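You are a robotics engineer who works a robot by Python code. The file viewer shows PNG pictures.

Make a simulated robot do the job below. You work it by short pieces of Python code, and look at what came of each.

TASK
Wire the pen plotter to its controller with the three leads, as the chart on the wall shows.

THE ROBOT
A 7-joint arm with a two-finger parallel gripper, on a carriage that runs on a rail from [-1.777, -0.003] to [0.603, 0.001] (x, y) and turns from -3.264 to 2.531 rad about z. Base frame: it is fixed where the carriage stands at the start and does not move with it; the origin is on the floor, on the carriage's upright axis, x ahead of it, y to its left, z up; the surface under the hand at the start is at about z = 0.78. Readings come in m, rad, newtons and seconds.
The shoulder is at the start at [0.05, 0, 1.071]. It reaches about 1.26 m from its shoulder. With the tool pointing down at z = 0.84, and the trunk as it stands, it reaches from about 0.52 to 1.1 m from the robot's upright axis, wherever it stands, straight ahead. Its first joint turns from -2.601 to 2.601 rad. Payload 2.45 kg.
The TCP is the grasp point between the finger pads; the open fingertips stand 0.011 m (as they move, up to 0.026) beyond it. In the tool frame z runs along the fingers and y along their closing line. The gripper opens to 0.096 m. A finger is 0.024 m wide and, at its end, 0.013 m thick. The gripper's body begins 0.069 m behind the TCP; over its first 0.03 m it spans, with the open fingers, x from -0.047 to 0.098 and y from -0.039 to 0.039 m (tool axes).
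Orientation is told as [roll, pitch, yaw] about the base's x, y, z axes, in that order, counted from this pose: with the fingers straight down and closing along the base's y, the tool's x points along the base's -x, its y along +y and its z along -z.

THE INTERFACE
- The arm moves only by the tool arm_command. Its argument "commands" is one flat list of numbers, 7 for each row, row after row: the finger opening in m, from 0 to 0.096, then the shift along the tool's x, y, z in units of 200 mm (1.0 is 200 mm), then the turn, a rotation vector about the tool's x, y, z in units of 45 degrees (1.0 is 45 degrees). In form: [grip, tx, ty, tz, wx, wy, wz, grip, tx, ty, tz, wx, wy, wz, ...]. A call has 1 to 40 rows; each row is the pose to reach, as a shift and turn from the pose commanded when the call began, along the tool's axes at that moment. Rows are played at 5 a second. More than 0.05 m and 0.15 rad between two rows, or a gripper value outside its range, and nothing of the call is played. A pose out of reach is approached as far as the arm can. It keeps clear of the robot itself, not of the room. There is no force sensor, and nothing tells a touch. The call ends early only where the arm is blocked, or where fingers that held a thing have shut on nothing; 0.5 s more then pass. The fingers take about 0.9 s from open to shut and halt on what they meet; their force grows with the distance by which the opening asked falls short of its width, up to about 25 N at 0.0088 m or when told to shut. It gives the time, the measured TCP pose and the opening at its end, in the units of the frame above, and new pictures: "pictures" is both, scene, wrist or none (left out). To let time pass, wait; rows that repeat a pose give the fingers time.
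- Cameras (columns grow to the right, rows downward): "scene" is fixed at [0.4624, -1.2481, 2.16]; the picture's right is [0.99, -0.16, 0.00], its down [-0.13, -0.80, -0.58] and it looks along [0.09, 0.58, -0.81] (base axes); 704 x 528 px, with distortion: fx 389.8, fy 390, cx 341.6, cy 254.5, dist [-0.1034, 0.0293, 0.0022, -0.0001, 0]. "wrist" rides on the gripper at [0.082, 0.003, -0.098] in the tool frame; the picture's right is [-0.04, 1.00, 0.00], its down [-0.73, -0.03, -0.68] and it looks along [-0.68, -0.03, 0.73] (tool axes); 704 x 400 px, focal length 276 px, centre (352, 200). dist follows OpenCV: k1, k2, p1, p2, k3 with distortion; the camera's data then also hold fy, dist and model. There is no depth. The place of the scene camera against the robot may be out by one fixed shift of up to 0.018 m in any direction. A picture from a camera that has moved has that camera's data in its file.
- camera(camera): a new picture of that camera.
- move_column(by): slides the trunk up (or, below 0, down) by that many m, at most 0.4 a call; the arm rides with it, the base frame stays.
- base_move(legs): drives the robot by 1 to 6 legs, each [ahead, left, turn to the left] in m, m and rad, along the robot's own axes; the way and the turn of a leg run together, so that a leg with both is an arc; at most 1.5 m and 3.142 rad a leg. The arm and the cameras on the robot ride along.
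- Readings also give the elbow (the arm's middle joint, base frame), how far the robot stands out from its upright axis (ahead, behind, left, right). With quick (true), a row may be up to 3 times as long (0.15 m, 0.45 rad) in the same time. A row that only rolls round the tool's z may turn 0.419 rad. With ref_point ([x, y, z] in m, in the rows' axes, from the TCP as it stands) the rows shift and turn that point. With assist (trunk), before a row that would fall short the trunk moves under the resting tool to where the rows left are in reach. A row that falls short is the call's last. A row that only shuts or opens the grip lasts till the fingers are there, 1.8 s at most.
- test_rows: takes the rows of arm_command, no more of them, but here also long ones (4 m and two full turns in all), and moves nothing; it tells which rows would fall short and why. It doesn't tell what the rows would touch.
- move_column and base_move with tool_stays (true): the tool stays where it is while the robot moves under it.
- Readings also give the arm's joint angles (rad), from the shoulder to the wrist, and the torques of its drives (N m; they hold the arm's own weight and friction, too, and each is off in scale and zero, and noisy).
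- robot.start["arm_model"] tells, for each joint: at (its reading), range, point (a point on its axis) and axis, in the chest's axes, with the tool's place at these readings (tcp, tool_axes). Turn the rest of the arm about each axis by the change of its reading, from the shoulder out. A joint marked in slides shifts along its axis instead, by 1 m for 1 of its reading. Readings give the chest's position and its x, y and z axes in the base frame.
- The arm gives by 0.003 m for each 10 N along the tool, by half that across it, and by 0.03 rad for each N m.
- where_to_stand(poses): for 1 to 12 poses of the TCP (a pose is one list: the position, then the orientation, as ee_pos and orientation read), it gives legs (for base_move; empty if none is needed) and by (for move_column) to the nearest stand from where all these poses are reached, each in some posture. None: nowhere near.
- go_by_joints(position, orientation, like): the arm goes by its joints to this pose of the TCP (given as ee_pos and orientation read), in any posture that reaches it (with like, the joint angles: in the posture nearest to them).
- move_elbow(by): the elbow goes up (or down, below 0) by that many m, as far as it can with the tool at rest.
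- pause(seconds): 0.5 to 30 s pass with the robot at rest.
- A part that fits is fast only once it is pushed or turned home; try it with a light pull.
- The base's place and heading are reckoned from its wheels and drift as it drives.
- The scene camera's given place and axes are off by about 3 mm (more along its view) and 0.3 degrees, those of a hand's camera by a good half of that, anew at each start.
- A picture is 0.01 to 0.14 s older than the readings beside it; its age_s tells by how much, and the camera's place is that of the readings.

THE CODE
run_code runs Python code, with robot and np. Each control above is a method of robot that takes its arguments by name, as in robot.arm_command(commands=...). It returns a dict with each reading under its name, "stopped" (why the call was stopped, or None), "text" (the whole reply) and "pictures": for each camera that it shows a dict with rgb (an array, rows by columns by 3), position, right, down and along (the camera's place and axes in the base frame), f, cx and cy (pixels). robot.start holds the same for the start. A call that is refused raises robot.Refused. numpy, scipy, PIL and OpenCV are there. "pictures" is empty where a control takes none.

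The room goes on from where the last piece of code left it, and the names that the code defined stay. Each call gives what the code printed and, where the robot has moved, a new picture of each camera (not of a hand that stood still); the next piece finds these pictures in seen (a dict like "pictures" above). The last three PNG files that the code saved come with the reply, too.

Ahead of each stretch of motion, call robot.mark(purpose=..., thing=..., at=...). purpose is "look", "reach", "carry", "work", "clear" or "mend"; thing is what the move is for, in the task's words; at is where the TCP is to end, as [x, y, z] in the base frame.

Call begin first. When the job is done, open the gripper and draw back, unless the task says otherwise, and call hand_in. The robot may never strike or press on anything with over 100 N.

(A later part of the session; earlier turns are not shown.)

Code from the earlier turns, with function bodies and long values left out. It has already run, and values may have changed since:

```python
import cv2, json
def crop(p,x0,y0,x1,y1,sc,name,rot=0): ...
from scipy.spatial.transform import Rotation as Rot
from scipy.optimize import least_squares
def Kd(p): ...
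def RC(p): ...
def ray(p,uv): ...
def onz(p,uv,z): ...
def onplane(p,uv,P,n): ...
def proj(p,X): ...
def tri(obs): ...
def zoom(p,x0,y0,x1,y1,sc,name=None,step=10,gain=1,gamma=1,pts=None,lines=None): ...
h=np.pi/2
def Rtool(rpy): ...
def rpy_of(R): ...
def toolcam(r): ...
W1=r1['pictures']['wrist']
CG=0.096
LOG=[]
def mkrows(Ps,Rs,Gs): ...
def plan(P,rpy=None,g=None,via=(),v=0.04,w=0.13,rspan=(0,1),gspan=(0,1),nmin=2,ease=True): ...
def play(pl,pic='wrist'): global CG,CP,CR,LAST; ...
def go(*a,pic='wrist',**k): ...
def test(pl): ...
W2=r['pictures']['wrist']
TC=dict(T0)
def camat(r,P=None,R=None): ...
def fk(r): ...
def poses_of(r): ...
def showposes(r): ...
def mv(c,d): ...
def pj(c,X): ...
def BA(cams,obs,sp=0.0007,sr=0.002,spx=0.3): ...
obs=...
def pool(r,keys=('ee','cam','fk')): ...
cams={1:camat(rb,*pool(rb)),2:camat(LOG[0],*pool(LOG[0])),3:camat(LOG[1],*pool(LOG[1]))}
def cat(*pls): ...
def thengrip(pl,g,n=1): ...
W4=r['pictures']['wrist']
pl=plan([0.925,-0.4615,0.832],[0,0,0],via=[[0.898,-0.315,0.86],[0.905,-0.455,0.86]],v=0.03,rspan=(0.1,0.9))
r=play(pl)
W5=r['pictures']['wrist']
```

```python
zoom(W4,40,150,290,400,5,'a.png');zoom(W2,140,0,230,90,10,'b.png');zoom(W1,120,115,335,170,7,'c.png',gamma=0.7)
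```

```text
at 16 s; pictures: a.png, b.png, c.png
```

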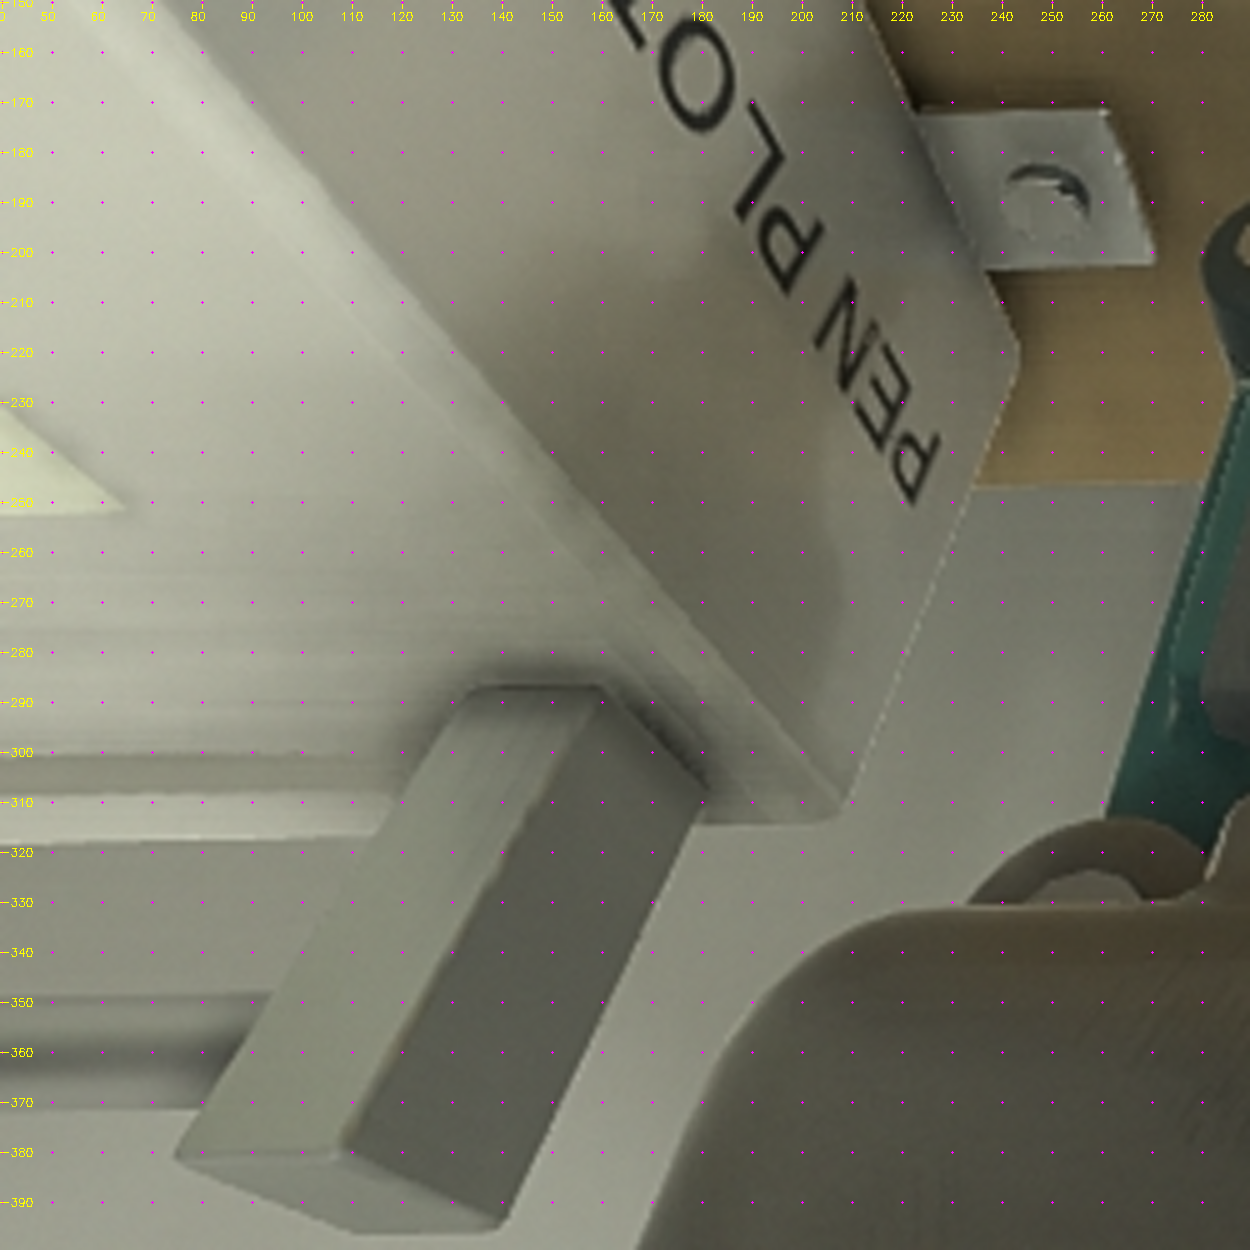

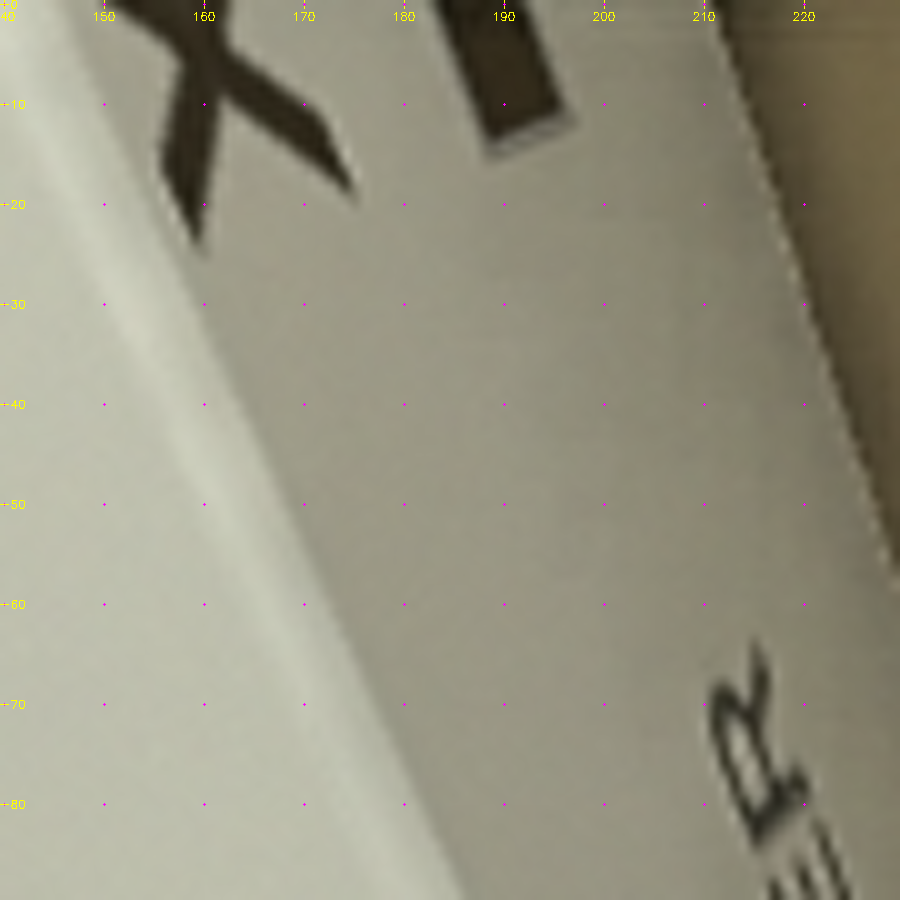

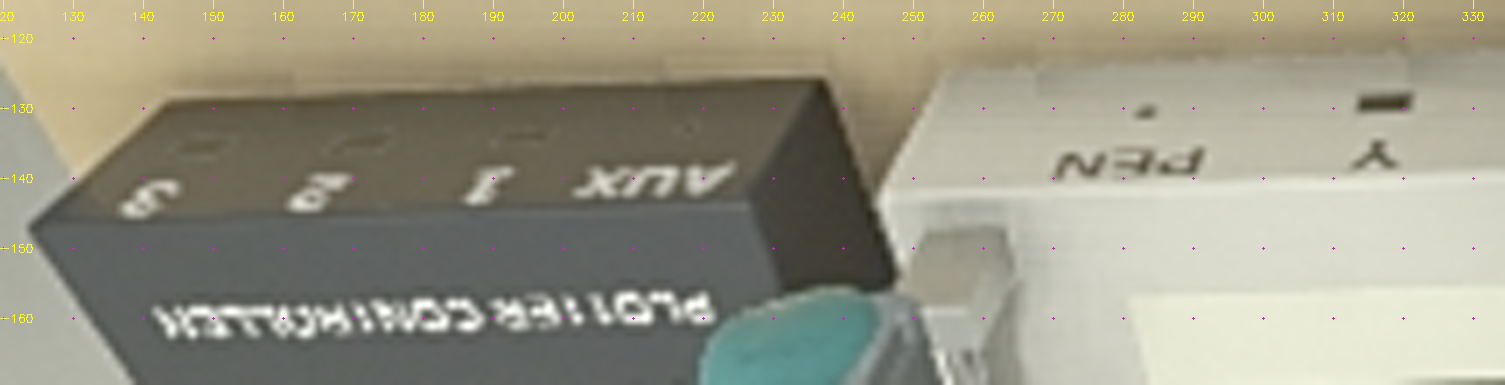

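```python
cams[4]=camat(LOG[2],*pool(LOG[2]));cams[5]=camat(LOG[3],*pool(LOG[3]))
def add(c,**k):
    for n,uv in k.items(): obs.setdefault(n,{})[c]=uv
add(4,brk=(261.3,171.7),brk2=(270.7,202.2),paper=(65,251.5),post2=(107.4,380.5),rs1=(536,224.6),rs2=(556.8,222.5),gp=(626.5,221.5),tc=(661.6,234.7),O=(179,164.7),Pt=(222.3,251.2),postb=(159.6,287))
add(3,brk2=(275.3,180.6),O=(194.4,138),Pt=(231.3,222.8),postb=(176.3,248.3))
add(5,brk=(596.3,160.4),brk2=(634,159.2),paper=(593.3,291.4),O=(565.6,215.4),Pt=(660.3,218.1),postb=(661.8,270.7),X=(460.1,250),Xa=(457.4,213),Xb=(461.6,223.9),pX=(449,218.8),pY=(354.5,221.4),pPEN=(261.9,224.2),pAUX=(86,229.6),p1=(24.3,231.5),paper2=(254.2,299.3),post3=(172.6,345.3))
add(2,X=(160.4,4.7),Xa=(196.1,10.5),Xb=(188.3,14))
add(1,X=(351.4,135.4),pX=(351.6,128),pY=(317.3,129.2),pPEN=(283.3,130.6),pAUX=(217.6,133),p1=(194.4,133.9),paper2=(280.8,156.7),post3=(258.5,158.6))
obs.pop('pb')
C,X=BA(cams,obs,sp=0.0006,sr=0.001)
n=np.array([1,0.0,0]);PX=(X['X']+X['O']+X['Xa']+X['Xb'])/4
print('Y port',[onplane(C[5],a,PX,n) for a in [(344.4,216.6),(364.3,216.2),(364.7,226.3),(344.3,226.7)]])
# red shell thickness
top=X['rs1'];o,v=ray(C[4],(530.2,216.2));t=np.dot(top[:2]-o[:2],v[:2])/np.dot(v[:2],v[:2]);print('shell bottom',o+t*v)
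print('cam5',C[5]['position'])
```

```text
1 [-0.1377  0.4758 -0.0511  0.3727 -0.0315  0.8411]
2 [ 0.344  -0.2088 -0.25   -0.1007  0.1052 -0.5256]
3 [ 0.1438 -0.6015  0.2956 -0.4333 -1.1254  0.1987]
4 [ 0.0452 -0.1225 -0.5353 -0.0232  0.4145  0.2319]
5 [-0.4293  0.4684  0.5771  0.6615  0.3624 -0.3607]
shellA [ 0.8928 -0.2837  0.7879] [[0.1, 0.1], [0.3, -0.1], [-0.1, 0.1]]
shellB [ 0.9048 -0.2837  0.7877] [[-0.1, -0.1], [0.0, -0.0], [-0.1, 0.0]]
brk [ 0.9504 -0.3046  0.781 ] [[0.1, 0.3], [-0.5, -0.2], [0.0, -0.0], [-0.0, -0.1], [1.1, -0.2]]
paper [ 1.0045 -0.3165  0.8426] [[-0.1, -0.1], [0.1, 0.3], [0.0, -0.2], [0.1, 0.1], [-0.2, 0.2]]
post2 [ 0.9819 -0.2916  0.8771] [[0.2, -0.3], [-0.1, -0.1], [0.2, 0.2], [-0.1, -0.1]]
tc [ 0.6829 -0.2345  0.7761] [[-0.1, 0.4], [-0.1, -0.0], [0.2, -0.2]]
rs1 [ 0.788  -0.2628  0.7884] [[-0.2, 0.0], [0.4, 0.1], [-0.1, -0.1]]
rs2 [ 0.7755 -0.2634  0.7879] [[0.1, -0.2], [0.1, -0.0], [-0.2, 0.2]]
gp [ 0.728  -0.2587  0.7844] [[0.1, 0.0], [-0.1, -0.1], [0.0, 0.1]]
brk2 [ 0.9508 -0.281   0.7806] [[0.3, 0.0], [-0.1, 0.0], [-0.1, 0.1]]
O [ 0.9721 -0.3295  0.8083] [[0.0, -0.0], [-0.2, -0.0], [0.2, -0.2]]
Pt [ 0.9706 -0.2772  0.814 ] [[0.1, 0.1], [-0.2, -0.1], [0.0, -0.1]]
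postb [ 0.983  -0.2905  0.8424] [[-0.0, 0.0], [0.2, 0.1], [-0.2, 0.1]]
X [ 0.9735 -0.4016  0.8319] [[0.1, -0.1], [-0.1, -0.1], [0.2, -0.2]]
Xa [ 0.973  -0.3954  0.8032] [[-0.2, 0.1], [0.1, 0.1]]
Xb [ 0.9729 -0.3953  0.8127] [[-0.0, 0.0], [0.0, 0.0]]
pX [ 0.9732 -0.4017  0.8078] [[0.0, -0.0], [-0.1, 0.1]]
pY [ 0.9733 -0.4618  0.8078] [[0.0, -0.0], [-0.1, 0.0]]
pPEN [ 0.9741 -0.5219  0.8075] [[-0.0, -0.0], [0.0, 0.0]]
pAUX [ 0.9753 -0.6392  0.8071] [[-0.0, -0.1], [0.1, 0.2]]
p1 [ 0.9756 -0.6811  0.8072] [[-0.0, -0.1], [0.1, 0.2]]
paper2 [ 1.0047 -0.5261  0.8431] [[0.0, 0.0], [-0.1, -0.0]]
post3 [ 0.9846 -0.5522  0.8769] [[0.1, 0.0], [-0.5, -0.1]]
Y port [array([ 0.9729, -0.4684,  0.8038]), array([ 0.9729, -0.4554,  0.8039]), array([ 0.9729, -0.4555,  0.8126]), array([ 0.9729, -0.4683,  0.8125])]
shell bottom [ 0.7881 -0.2628  0.7812]
cam5 [ 0.843  -0.4595  0.928 ]
at 16 s; pictures: none, as the robot has not moved
```

```python
def tcp_of(c):
    R=RC(c)@RC(TC).T;return c['position']-R@TC['position'],R
P,R=tcp_of(C[5]);print(P,rpy_of(R))
tip=np.array([-0.0285,-0.00005,0.0224]);print('tip now',P+R@tip)
CP,CR=P,R
YAW=0.006;RI=Rtool([0,0,YAW]);AX=np.array([np.cos(YAW),np.sin(YAW),0])
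port=np.array([0.9733,-0.4619,0.8079])
robot.mark(purpose='carry',thing='blue lead to plotter port Y',at=list(port-RI@tip-0.003*AX))
r=go(port-RI@tip-0.003*AX,[0,0,YAW],v=0.01);showposes(r);W6=r['pictures']['wrist'];zoom(W6,325,180,385,240,16,'a.png',step=5,gamma=0.75)
```

```text
[ 0.9254 -0.4611  0.8311] [ 0.0041 -0.0034  0.0051]
tip now [ 0.954  -0.4609  0.8088]
# 4 rows 4 t 17.7 stopped None 
 cmd [ 0.9418 -0.462   0.8303] [0.    0.    0.006] 
 got [0.9426, -0.463, 0.8293] [-0.004, 0.007, 0.007] grip 0.0163 
 q [0.641, 1.539, 0.15, 0.169, -0.007, -1.541, -0.642] tau [-1.12, 25.53, -0.41, -0.11, -0.12, 0.27, -0.33]
   cmd [ 0.9418 -0.462   0.8303] [0.    0.    0.006]
   ee [ 0.9426 -0.463   0.8293] [-0.004  0.007  0.007]
   cam [ 0.943  -0.461   0.8294] [-0.0046  0.0065  0.0044]
   fk [ 0.9416 -0.4633  0.8295] [-0.0044  0.0059  0.0056]
at 18 s; pictures: scene, wrist, a.png
```

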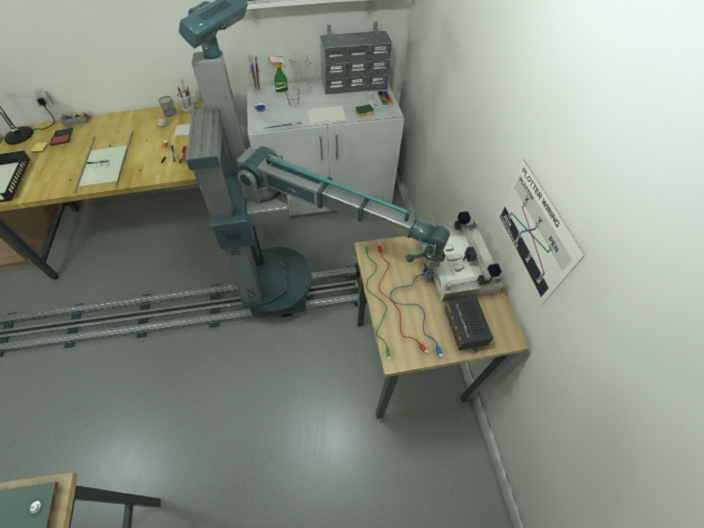

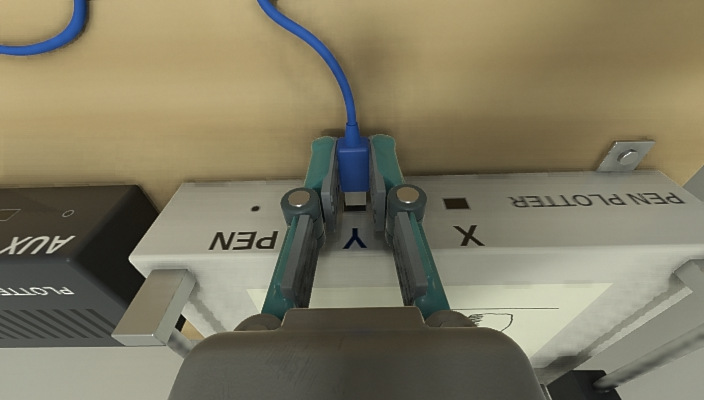

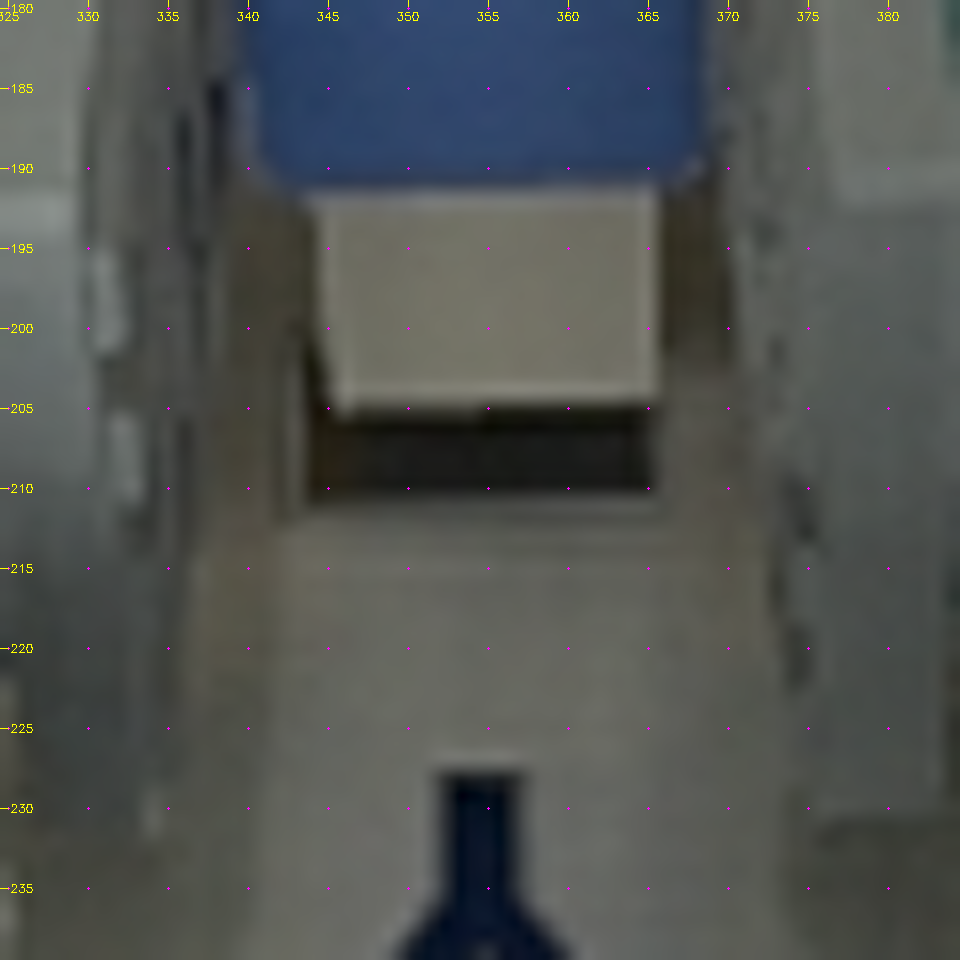

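```python
def gray(c): return cv2.cvtColor(np.array(c['rgb']),cv2.COLOR_RGB2GRAY).astype(np.float32)
def match(cref,uvref,cnew,Xw,n,hw=(12,8),srch=6,up=4):
    n=np.array(n,float);Xp=onplane(cref,uvref,Xw,n);u0=pj(cnew,Xp)
    if not(hw[0]<u0[0]<703-hw[0] and hw[1]<u0[1]<399-hw[1]): return None,0
    def grid(a,b):
        return np.stack(np.meshgrid(u0[0]+np.arange(-a*up,a*up+1)/up,u0[1]+np.arange(-b*up,b*up+1)/up),-1)
    g=grid(*hw);d=np.concatenate([(g-[352,200])/276,np.ones(g.shape[:2]+(1,))],-1)@RC(cnew).T
    Xs=cnew['position']+d*((Xp-cnew['position'])@n/(d@n))[...,None];m=pj(cref,Xs).astype(np.float32)
    T=cv2.remap(gray(cref),m[...,0],m[...,1],cv2.INTER_CUBIC,borderMode=cv2.BORDER_REPLICATE)
    g2=grid(hw[0]+srch,hw[1]+srch).astype(np.float32);I=cv2.remap(gray(cnew),g2[...,0],g2[...,1],cv2.INTER_CUBIC,borderMode=cv2.BORDER_REPLICATE)
    S=cv2.matchTemplate(I,T,cv2.TM_CCOEFF_NORMED);j,i=np.unravel_index(S.argmax(),S.shape)
    if i in(0,S.shape[1]-1) or j in(0,S.shape[0]-1): return None,0
    sx=(S[j,i-1]-S[j,i+1])/(2*(S[j,i-1]-2*S[j,i]+S[j,i+1]));sy=(S[j-1,i]-S[j+1,i])/(2*(S[j-1,i]-2*S[j,i]+S[j+1,i]))
    return u0+np.array([i+sx,j+sy])/up-srch,float(S[j,i])
NX=[1,0,0];NZ=[0,0,1]
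FE={'X':(5,NX,(14,10)),'pX':(5,NX,(16,9)),'pPEN':(5,NX,(8,6)),'pAUX':(5,NX,(10,7)),'p1':(5,NX,(18,9)),'pY':(5,NX,(14,9)),'O':(5,NX,(14,9)),'Pt':(5,NX,(10,7)),'paper':(5,NZ,(8,5)),'paper2':(5,NZ,(5,5)),'brk':(5,NZ,(6,6)),'brk2':(5,NZ,(6,6))}
def newfe(name,c,uv,n,hw,Xw):
    obs[name]={c:uv};FE[name]=(c,n,hw);X[name]=onplane(C[c],uv,Xw,n)
newfe('Y',5,(355,253),NX,(13,11),X['pY']);newfe('EN',5,(242,256),NX,(20,11),X['pPEN']);newfe('AUX',5,(58,261),NX,(24,10),X['pAUX']);newfe('ER',5,(513,216),NX,(16,8),X['pX']);newfe('PLO',5,(65,303),NZ,(22,6),[0,0,0.842])
def track(c,cam,skip=(),thr=0.85,srch=6):
    cams[c]=cam;out=[]
    for k,(cr,n,hw) in FE.items():
        obs[k].pop(c,None) if cr!=c else None
        if k in skip or cr==c: continue
        uv,sc=match(C[cr],obs[k][cr],cam,X[k],n,hw,srch)
        if uv is not None and sc>thr: obs[k][c]=tuple(uv);out.append((k,round(sc,2)))
    print(out)
def BA2(show=(),sp=0.0007,sr=0.0012,spx=0.25):
    global C,X
    from scipy.sparse import lil_matrix
    ck=list(cams);pk=[k for k in obs if len(obs[k])>1]
    X0=np.array([X[k] if k in X else tri([(cams[c],uv) for c,uv in obs[k].items()])[0] for k in pk])
    ci=np.array([ck.index(c) for k in pk for c in obs[k]]);pi=np.array([i for i,k in enumerate(pk) for c in obs[k]]);UV=np.array([uv for k in pk for uv in obs[k].values()],float)
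    P0=np.array([cams[c]['position'] for c in ck]);Rc0=np.array([RC(cams[c]) for c in ck]);nc=len(ck)
    fp=[i for i,k in enumerate(pk) if k in FE and FE[k][1]==NX and X0[i][1]>-0.59 or k in('Xa','Xb')];fc=[i for i,k in enumerate(pk) if k in FE and FE[k][1]==NX and X0[i][1]<-0.59]
    def res(x):
        d=x[:6*nc].reshape(-1,6);Xs=x[6*nc:-3].reshape(-1,3);Rr=Rot.from_rotvec(d[:,3:]).as_matrix()@Rc0
        Xc=np.einsum('ni,nij->nj',Xs[pi]-(P0+d[:,:3])[ci],Rr[ci]);return d,Xs,Xc[:,:2]/Xc[:,2:]*276+[352,200]-UV
    def f(x):
        d,Xs,e=res(x);a,b,m=x[-3:]
        return np.r_[e.ravel()/spx,(d/([sp]*3+[sr]*3)).ravel(),(Xs[fp,0]-a+m*(Xs[fp,1]+0.46))/0.0002,(Xs[fc,0]-b+m*(Xs[fc,1]+0.46))/0.0002]
    o=least_squares(f,np.r_[np.zeros(6*nc),X0.ravel(),0.973,0.973,0.006],x_scale=0.001,loss='soft_l1');d,Xs,e=res(o.x)
    C={c:mv(cams[c],d[i]) for i,c in enumerate(ck)};X.update(dict(zip(pk,Xs)))
    print('faces',o.x[-3:],'rms',np.sqrt((e**2).mean()))
    for c in show:
        i=ck.index(c);print(c,d[i]*1000,[(pk[p],list(map(float,np.round(q,1)))) for p,q in zip(pi[ci==i],e[ci==i])])
    print({k:X[k] for k in X if k in('pX','pY','pPEN','pAUX','p1','p2','p3','shellA','shellB','rs2','gp')})
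track(6,camat(LOG[4],*pool(LOG[4])),skip=('pY',));BA2((5,6))
P,R=tcp_of(C[6]);print(P,rpy_of(R),'tip-port',(P+R@tip-X['pY'])*1000)
print('grasp tcp',tcp_of(C[4])[0],[onz(C[4],a,0.7878) for a in [(345,204.9),(365.6,204.4)]])
print('port top',[onplane(C[6],a,X['pY'],AX) for a in [(343.6,210.9),(365.4,210.3)]]);print('shell top',[P+R@onz(TC,a,0.0187) for a in [(345.1,205.3),(365.7,204.6)]])
```

```text
[('X', 0.99), ('pX', 1.0), ('pPEN', 1.0), ('pAUX', 0.92), ('O', 0.97), ('Pt', 1.0), ('paper', 0.98), ('paper2', 0.87), ('brk2', 0.95), ('Y', 0.98), ('EN', 0.97), ('AUX', 0.99), ('ER', 0.95), ('PLO', 0.92)]
faces [0.9741 0.9726 0.0147] rms 0.16273516807392857
5 [-0.2846  0.376   0.5605  0.2234  0.49   -0.8309] [('brk', [1.1, -0.1]), ('paper', [-0.1, 0.2]), ('brk2', [-0.2, 0.0]), ('O', [0.2, -0.1]), ('Pt', [-0.0, -0.1]), ('postb', [-0.1, 0.1]), ('X', [0.1, 0.0]), ('Xa', [-0.3, 0.1]), ('Xb', [-0.1, -0.0]), ('pX', [0.1, -0.0]), ('pY', [-0.0, -0.0]), ('pPEN', [-0.0, -0.1]), ('pAUX', [-0.1, -0.0]), ('p1', [0.0, -0.0]), ('paper2', [0.1, 0.0]), ('post3', [0.1, 0.0]), ('Y', [0.0, -0.0]), ('EN', [-0.0, 0.0]), ('AUX', [0.0, 0.0]), ('ER', [0.0, -0.0]), ('PLO', [0.0, -0.0])]
6 [-0.7716  0.8491  0.1744  0.7071  0.448   0.5035] [('paper', [-0.2, 0.3]), ('brk2', [0.1, -0.0]), ('O', [0.1, -0.1]), ('Pt', [-0.0, -0.2]), ('X', [0.1, -0.0]), ('pX', [-0.0, 0.0]), ('pPEN', [0.0, 0.1]), ('pAUX', [0.0, -0.0]), ('paper2', [-0.0, -0.0]), ('Y', [-0.0, 0.0]), ('EN', [0.0, -0.0]), ('AUX', [-0.0, -0.0]), ('ER', [-0.0, 0.0]), ('PLO', [-0.0, 0.0])]
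{'shellA': array([ 0.893 , -0.2839,  0.7878]), 'shellB': array([ 0.905 , -0.2839,  0.7876]), 'rs2': array([ 0.7755, -0.2635,  0.7876]), 'gp': array([ 0.7281, -0.2588,  0.7841]), 'pX': array([ 0.9732, -0.402 ,  0.8078]), 'pY': array([ 0.9741, -0.4621,  0.8072]), 'pPEN': array([ 0.9749, -0.5224,  0.8067]), 'pAUX': array([ 0.9752, -0.6393,  0.8073]), 'p1': array([ 0.9758, -0.6816,  0.807 ])}
[ 0.9416 -0.4615  0.8295] [-0.0036  0.0069  0.0062] tip-port [-4.134   0.6469 -0.2473]
grasp tcp [ 0.8993 -0.3125  0.8066] [array([ 0.9054, -0.2841,  0.7878]), array([ 0.8934, -0.284 ,  0.7878])]
port top [array([ 0.9741, -0.4684,  0.8114]), array([ 0.974 , -0.4556,  0.8114])]
shell top [array([ 0.9703, -0.4673,  0.8107]), array([ 0.9701, -0.4554,  0.8106])]
at 18 s; pictures: none, as the robot has not moved
```

```python
YAW=0.01;AX=np.array([np.cos(YAW),np.sin(YAW),0])
def line(pts,g=None): return np.array(pts),[CR]*len(pts),np.array([CG if g is None else g]*len(pts))
robot.mark(purpose='work',thing='blue lead into plotter port Y',at=[0.958,-0.4625,0.830])
b=CP+[0,-0.00065,0.0002]
r=play(line([b+AX*d for d in (0.0015,0.0035,0.0055,0.0075)]));showposes(r);zoom(r['pictures']['wrist'],325,170,385,230,16,'a.png',step=5,gamma=0.75)
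```

```text
# 5 rows 4 t 18.9 stopped None 
 cmd [ 0.9493 -0.4626  0.8305] [0.    0.    0.006] 
 got [0.9478, -0.4639, 0.8293] [-0.004, 0.012, 0.005] grip 0.0163 
 q [0.637, 1.539, 0.154, 0.171, -0.009, -1.545, -0.637] tau [-1.97, 25.74, 2.46, 2.05, 0.35, 0.62, -0.34]
   cmd [ 0.9493 -0.4626  0.8305] [0.    0.    0.006]
   ee [ 0.9478 -0.4639  0.8293] [-0.004  0.012  0.005]
   cam [ 0.9487 -0.4632  0.8311] [-0.0044  0.0092  0.0047]
   fk [ 0.9471 -0.4642  0.8295] [-0.0037  0.0101  0.0046]
at 19 s; pictures: scene, wrist, a.png
```

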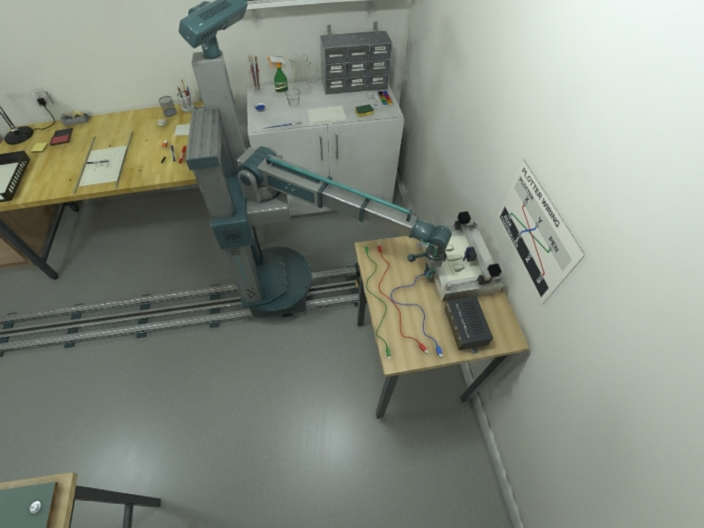

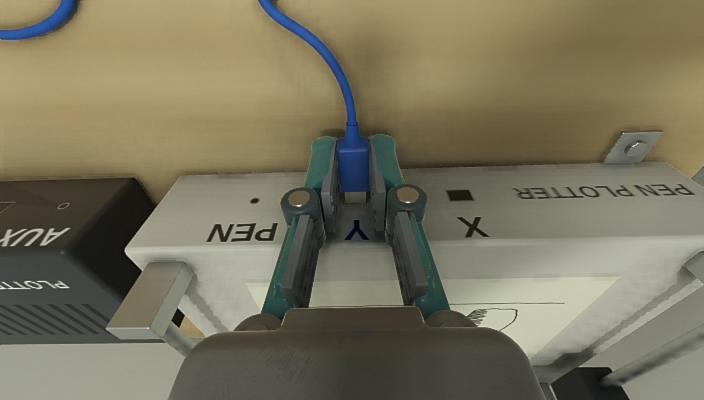

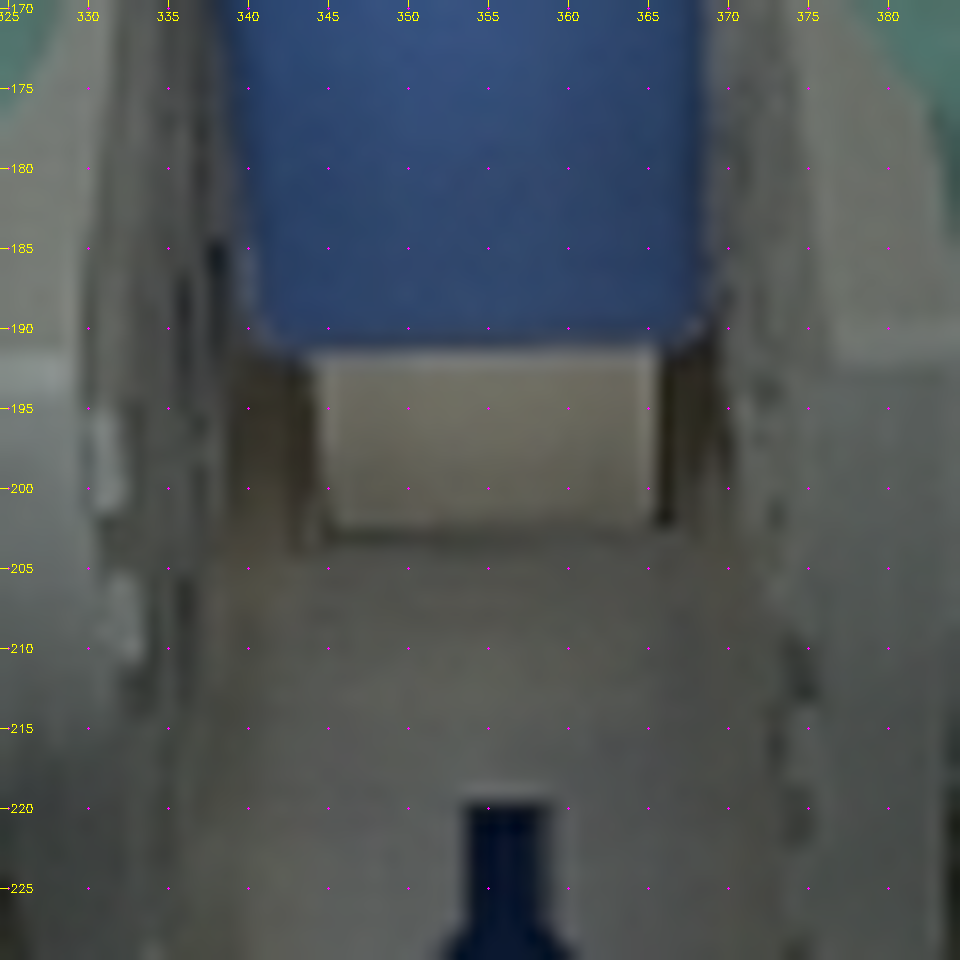

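```python
def locate(r,skip=(),thr=0.88,verbose=False):
    cam=camat(r,*pool(r));o=[]
    for k,(cr,n,hw) in FE.items():
        if k in skip: continue
        uv,sc=match(C[cr],obs[k][cr],cam,X[k],n,hw,6)
        if uv is not None and sc>thr: o.append((k,X[k],uv))
    if len(o)<2: print('few marks',len(o));return cam
    Xs=np.array([q[1] for q in o]);U=np.array([q[2] for q in o])
    f=lambda d:np.r_[((pj(mv(cam,d),Xs)-U)/0.25).ravel(),d/([0.0008]*3+[0.0012]*3)]
    d=least_squares(f,np.zeros(6),x_scale=0.001,loss='soft_l1').x;c=mv(cam,d);e=pj(c,Xs)-U
    print('marks',len(o),'rms %.2f'%np.sqrt((e**2).mean()),'corr',d*1000)
    if verbose: print([(q[0],np.round(a,1)) for q,a in zip(o,e)])
    return c
def status(r,pk,skip=()):
    c=locate(r,skip=(pk,)+tuple(skip));P,R=tcp_of(c);print('tcp',P,rpy_of(R),'tip-port mm',np.round((P+R@tip-X[pk])*1000,2),'cmd-tcp',np.round((r['CP']-P)*1000,2));return c
status(r,'pY')
b=CP+[0,0.0003,0]
r=play(line([b+AX*d for d in (0.002,0.004,0.006)]));status(r,'pY');zoom(r['pictures']['wrist'],325,170,385,230,16,'a.png',step=5,gamma=0.75)
```

```text
marks 14 rms 0.21 corr [-0.2789  1.3298  0.2737  0.1344  0.1728  0.6768]
tcp [ 0.9476 -0.4624  0.8302] [-0.0039  0.0106  0.0054] tip-port mm [ 1.79 -0.31  0.32] cmd-tcp [ 1.71 -0.22  0.28]
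# 6 rows 3 t 19.8 stopped None 
 cmd [ 0.9553 -0.4623  0.8305] [0.    0.    0.006] 
 got [0.9529, -0.4637, 0.8305] [-0.003, 0.015, 0.007] grip 0.0163 
 q [0.632, 1.539, 0.155, 0.175, -0.01, -1.55, -0.634] tau [-4.38, 27.96, 6.82, 6.01, 0.89, 1.63, -0.18]
marks 12 rms 0.24 corr [-1.2876  0.6875  0.6023 -0.8045  0.0808 -0.3716]
tcp [ 0.9517 -0.4624  0.8303] [-0.0034  0.0145  0.0056] tip-port mm [ 5.81 -0.29  0.34] cmd-tcp [3.6  0.13 0.15]
at 20 s; pictures: scene, wrist, a.png
```

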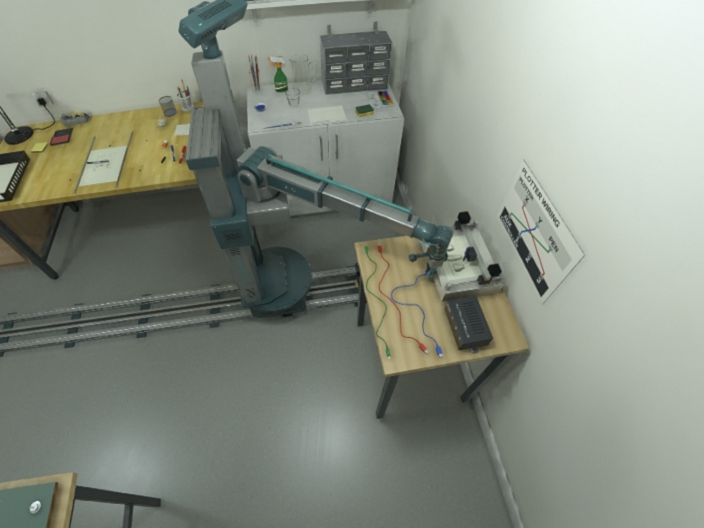

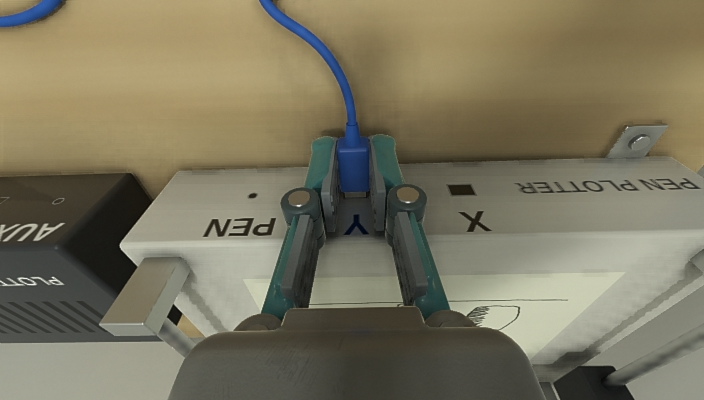

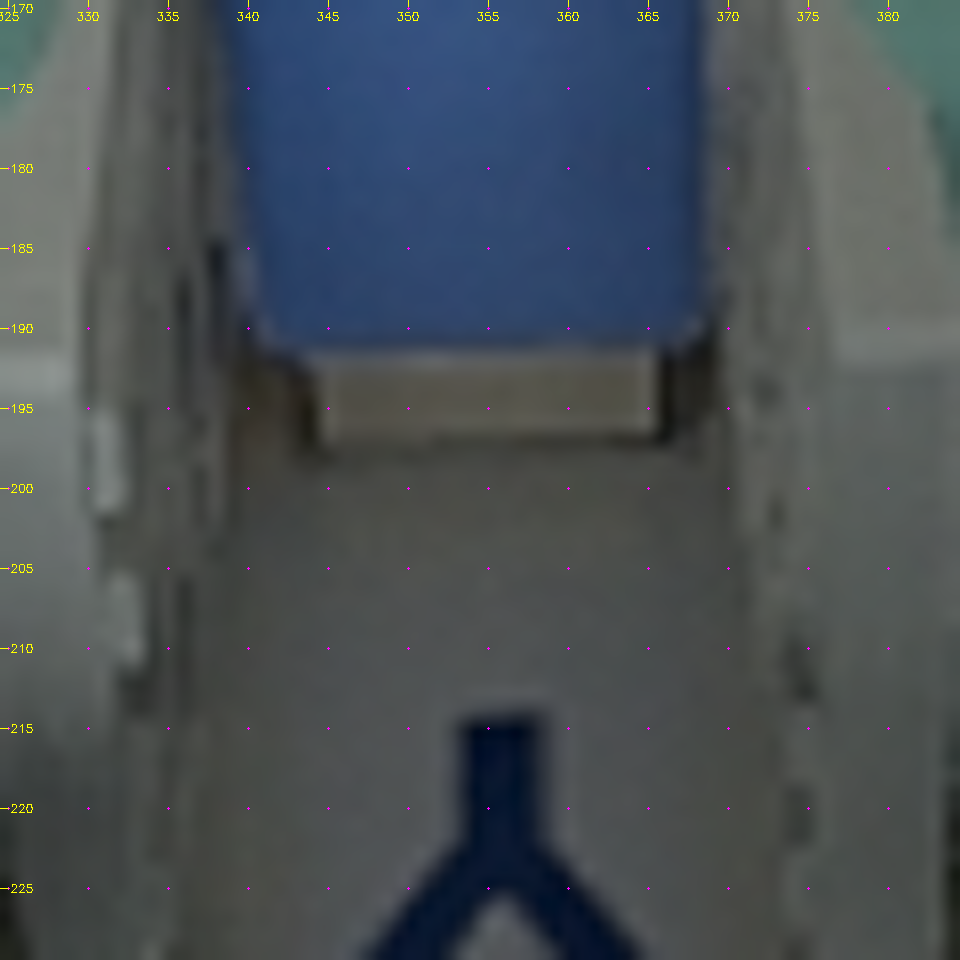

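```python
def force(r):
    q=r['joint angles'];t=r['joint torques'];el=np.sin(q[1]-h)
    fr=((t[2]-(40*el+0.6))+(t[3]-(29*el+0.35))/0.88)/2;L=0.46+q[2]+q[3];ft=-(t[0]+1.08)/L
    a=-q[0];return np.round([fr*np.cos(a)-ft*np.sin(a),fr*np.sin(a)+ft*np.cos(a)],1)
print([force(q) for q in LOG])
b=CP+[0,0.0001,-0.0002]
r=play(line([b+AX*d for d in (0.002,0.004,0.006,0.008)]));status(r,'pY');print(force(r));zoom(r['pictures']['wrist'],325,170,385,230,16,'a.png',step=5,gamma=0.75)
```

```text
[array([ 0., -0.]), array([ 0.1, -0. ]), array([-0.4,  0.3]), array([-0.2, -0.1]), array([ 0.3, -0.2]), array([ 3.1, -0.9]), array([ 8.5, -1.1])]
# 7 rows 4 t 20.8 stopped None 
 cmd [ 0.9633 -0.4621  0.8303] [0.    0.    0.006] 
 got [0.9575, -0.462, 0.8298] [-0.004, 0.017, 0.003] grip 0.0163 
 q [0.627, 1.539, 0.159, 0.176, -0.014, -1.553, -0.627] tau [-6.79, 28.58, 10.43, 9.57, 1.51, 2.54, -0.26]
marks 11 rms 0.12 corr [-0.6875  0.5896 -0.0119 -0.6834  0.0887 -0.1225]
tcp [ 0.9574 -0.4619  0.8303] [-0.0044  0.0173  0.0035] tip-port mm [11.43  0.12  0.24] cmd-tcp [ 5.91 -0.17 -0.03]
[13.4 -0.8]
at 21 s; pictures: scene, wrist, a.png
```

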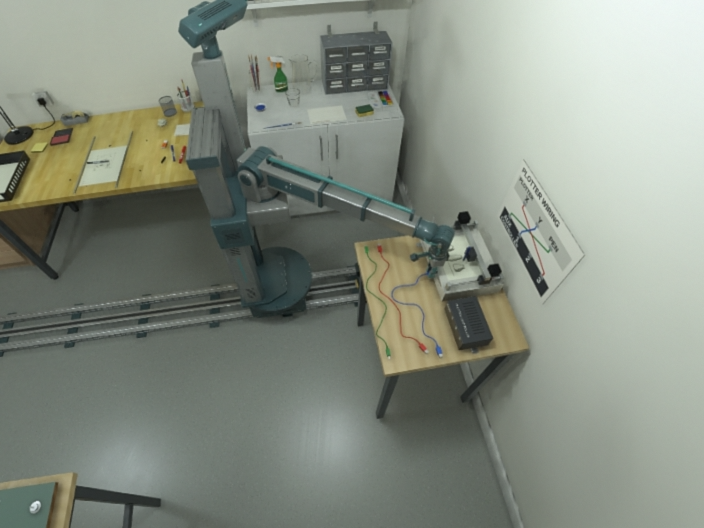

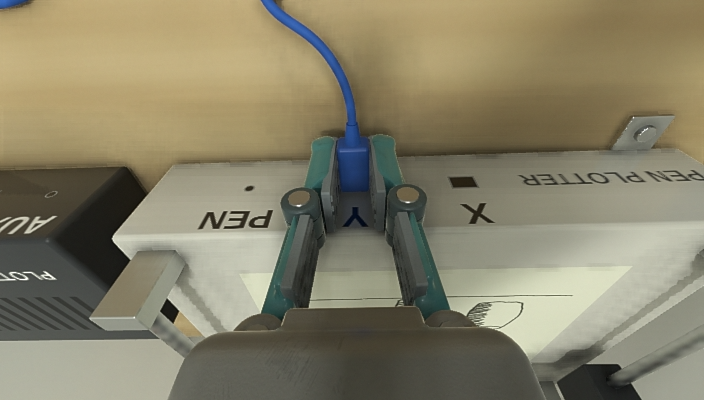

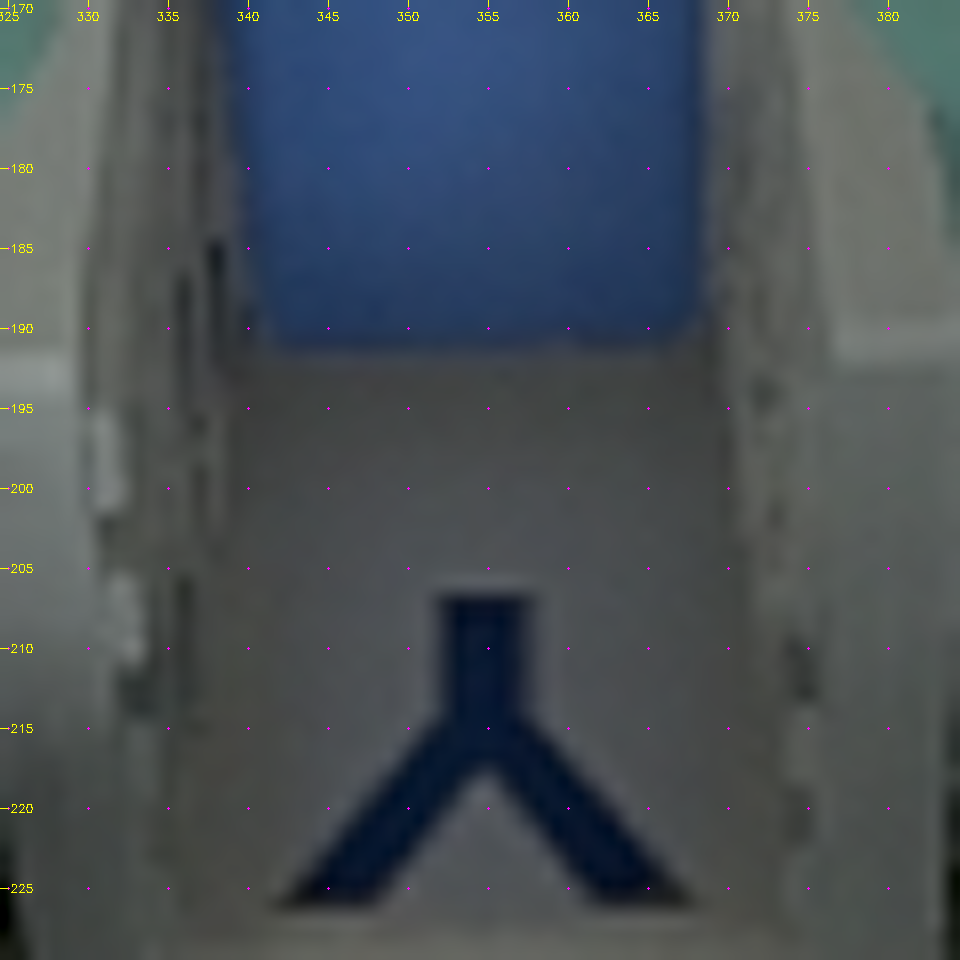

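```python
b=CP.copy()
r=play(line([b+AX*d for d in (0.0015,0.003)]));c=status(r,'pY');print(force(r));Ph=tcp_of(c)[0]
```

```text
# 8 rows 2 t 21.3 stopped None 
 cmd [ 0.9663 -0.462   0.8303] [0.    0.    0.006] 
 got [0.9577, -0.462, 0.8299] [-0.002, 0.022, 0.002] grip 0.0163 
 q [0.627, 1.539, 0.159, 0.176, -0.016, -1.557, -0.625] tau [-9.76, 30.2, 15.98, 14.63, 2.32, 3.72, -0.23]
marks 11 rms 0.12 corr [ 0.6557 -0.0216 -0.3529 -0.5106 -0.1155  1.6867]
tcp [ 0.9576 -0.4619  0.8304] [-0.003   0.0218  0.004 ] tip-port mm [11.51  0.13  0.22] cmd-tcp [ 8.74 -0.11 -0.13]
[20.1 -1.1]
at 21 s; pictures: scene, wrist
```

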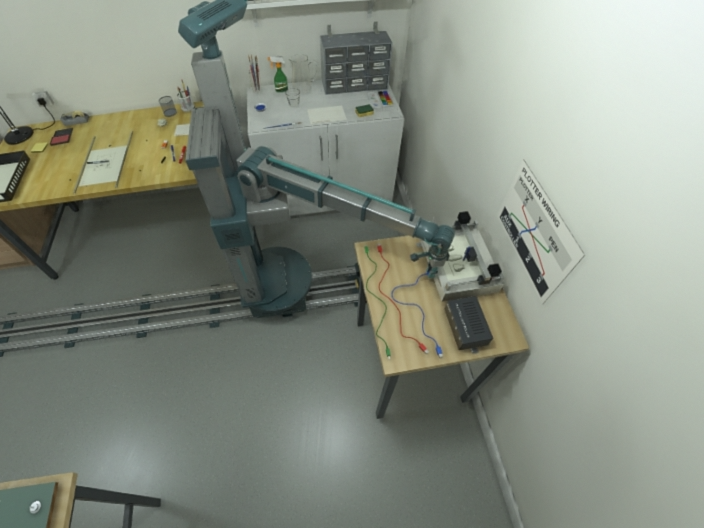

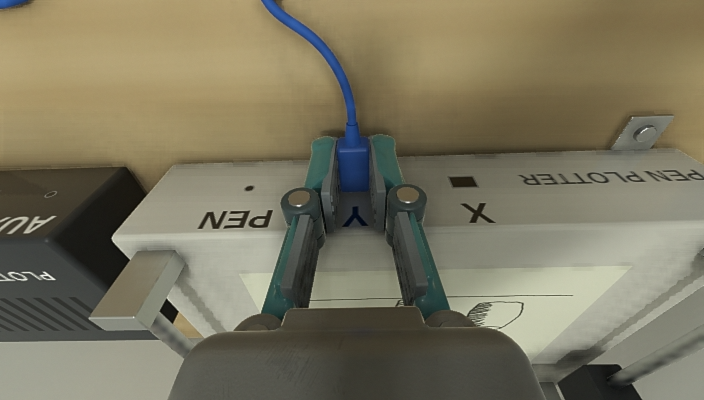

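```python
b=CP.copy()
robot.mark(purpose='work',thing='blue lead in port Y, light pull',at=list(b-AX*0.010))
r=play(line([b-AX*d for d in (0.005,0.0085,0.010)]));c=status(r,'pY');print(force(r))
S=robot.camera(camera='scene')['pictures']['scene'];zoom(S,350,225,510,380,7,'a.png')
print(onz(C[1],(121.5,90.5),0.789));zoom(W1,95,35,170,110,10,'b.png')
```

```text
# 9 rows 3 t 22.2 stopped None 
 cmd [ 0.9563 -0.4621  0.8303] [0.    0.    0.006] 
 got [0.9574, -0.4619, 0.8296] [-0.006, 0.009, 0.004] grip 0.0163 
 q [0.63, 1.539, 0.157, 0.175, -0.01, -1.545, -0.628] tau [-1.8, 25.59, -0.18, 0.08, 0.43, 0.46, -0.41]
marks 12 rms 0.11 corr [-0.1432  0.1449  0.258  -0.2618  0.4412  0.0583]
tcp [ 0.9574 -0.4619  0.8301] [-0.0051  0.0097  0.0038] tip-port mm [11.58  0.16  0.26] cmd-tcp [-1.06 -0.29  0.16]
[1.  0.4]
[ 0.9023 -0.7801  0.789 ]
at 22 s; pictures: scene, wrist, a.png, b.png
```

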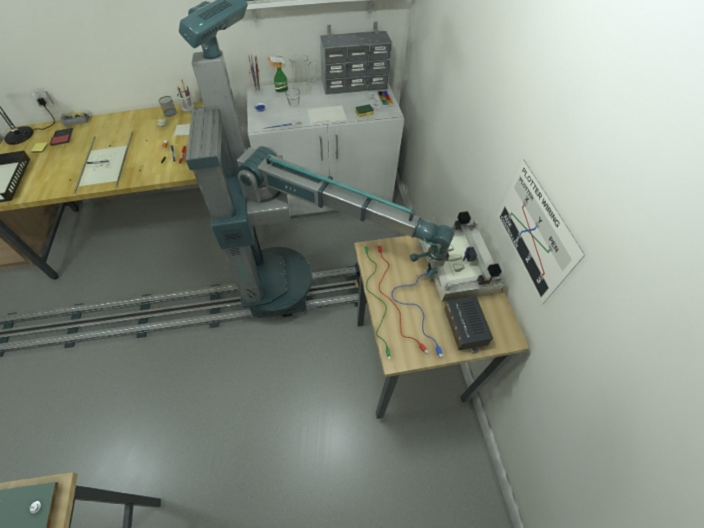

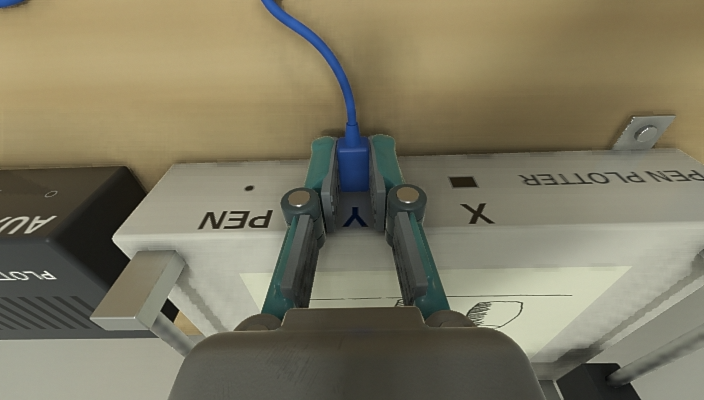

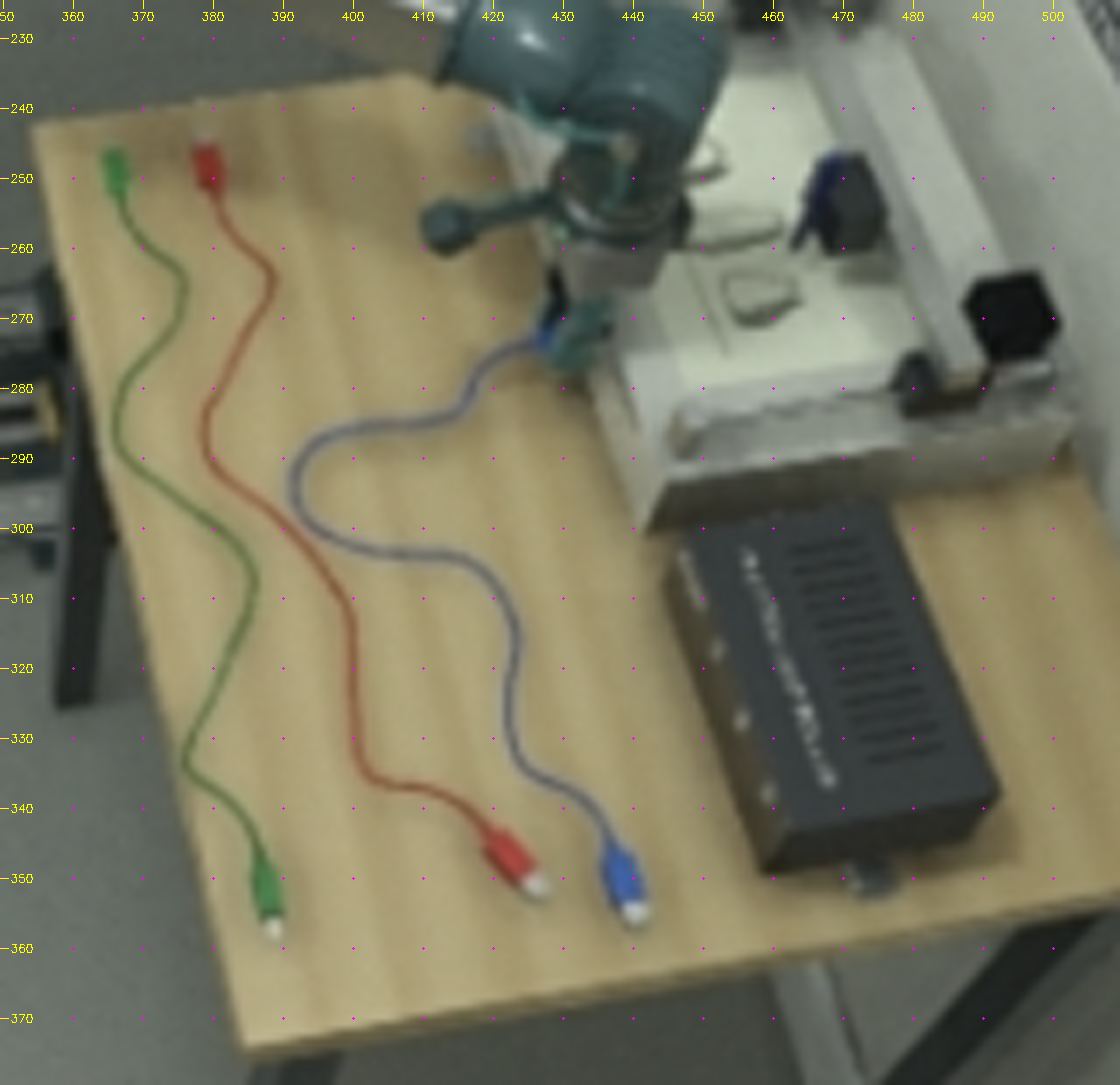

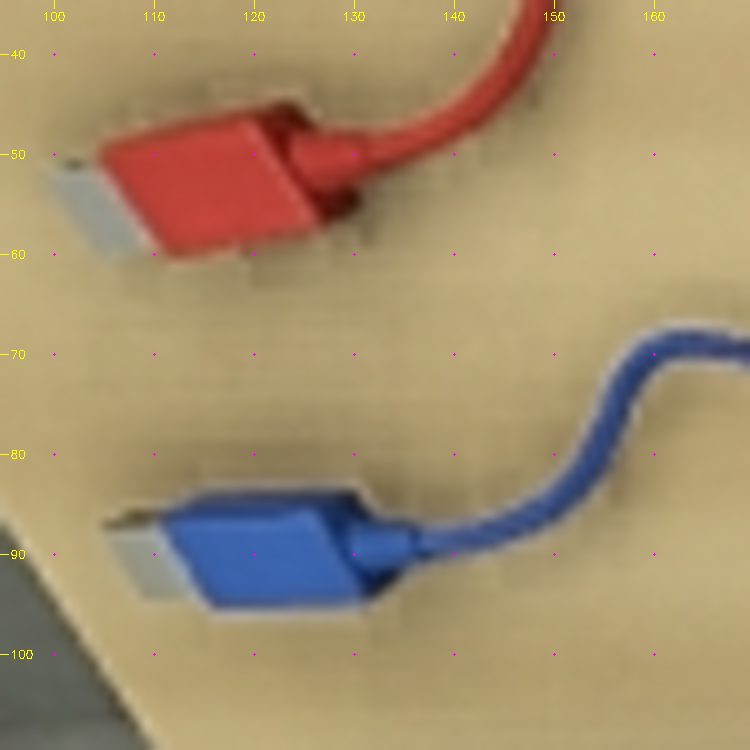

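```python
b=CP.copy()
r=play(line([b-AX*0.0016]));c=status(r,'pY');print(force(r))
print([onz(C[1],a,0.7895) for a in [(110.3,86),(126,85.4),(131.5,95),(116,95.6)]],[onz(C[1],a,0.7878) for a in [(104.8,87.3),(109.3,94.6)]])
```

```text
# 10 rows 1 t 22.7 stopped None 
 cmd [ 0.9547 -0.4622  0.8303] [0.    0.    0.006] 
 got [0.9573, -0.4619, 0.8294] [-0.006, 0.005, 0.005] grip 0.0163 
 q [0.63, 1.539, 0.157, 0.175, -0.009, -1.539, -0.628] tau [-0.15, 25.31, -3.81, -4.3, 0.05, -0.51, -0.49]
marks 11 rms 0.09 corr [-0.9763  0.5763  0.4002  0.2806  0.443   0.3498]
tcp [ 0.9572 -0.4618  0.83  ] [-0.006   0.0048  0.0041] tip-port mm [11.54  0.19  0.3 ] cmd-tcp [-2.51 -0.35  0.26]
[-3.7  1.2]
[array([ 0.8943, -0.7936,  0.7895]), array([ 0.8942, -0.7674,  0.7895]), array([ 0.91  , -0.7675,  0.7895]), array([ 0.9101, -0.794 ,  0.7895])] [array([ 0.8967, -0.8054,  0.7878]), array([ 0.9087, -0.8056,  0.7878])]
at 23 s; pictures: scene, wrist
```

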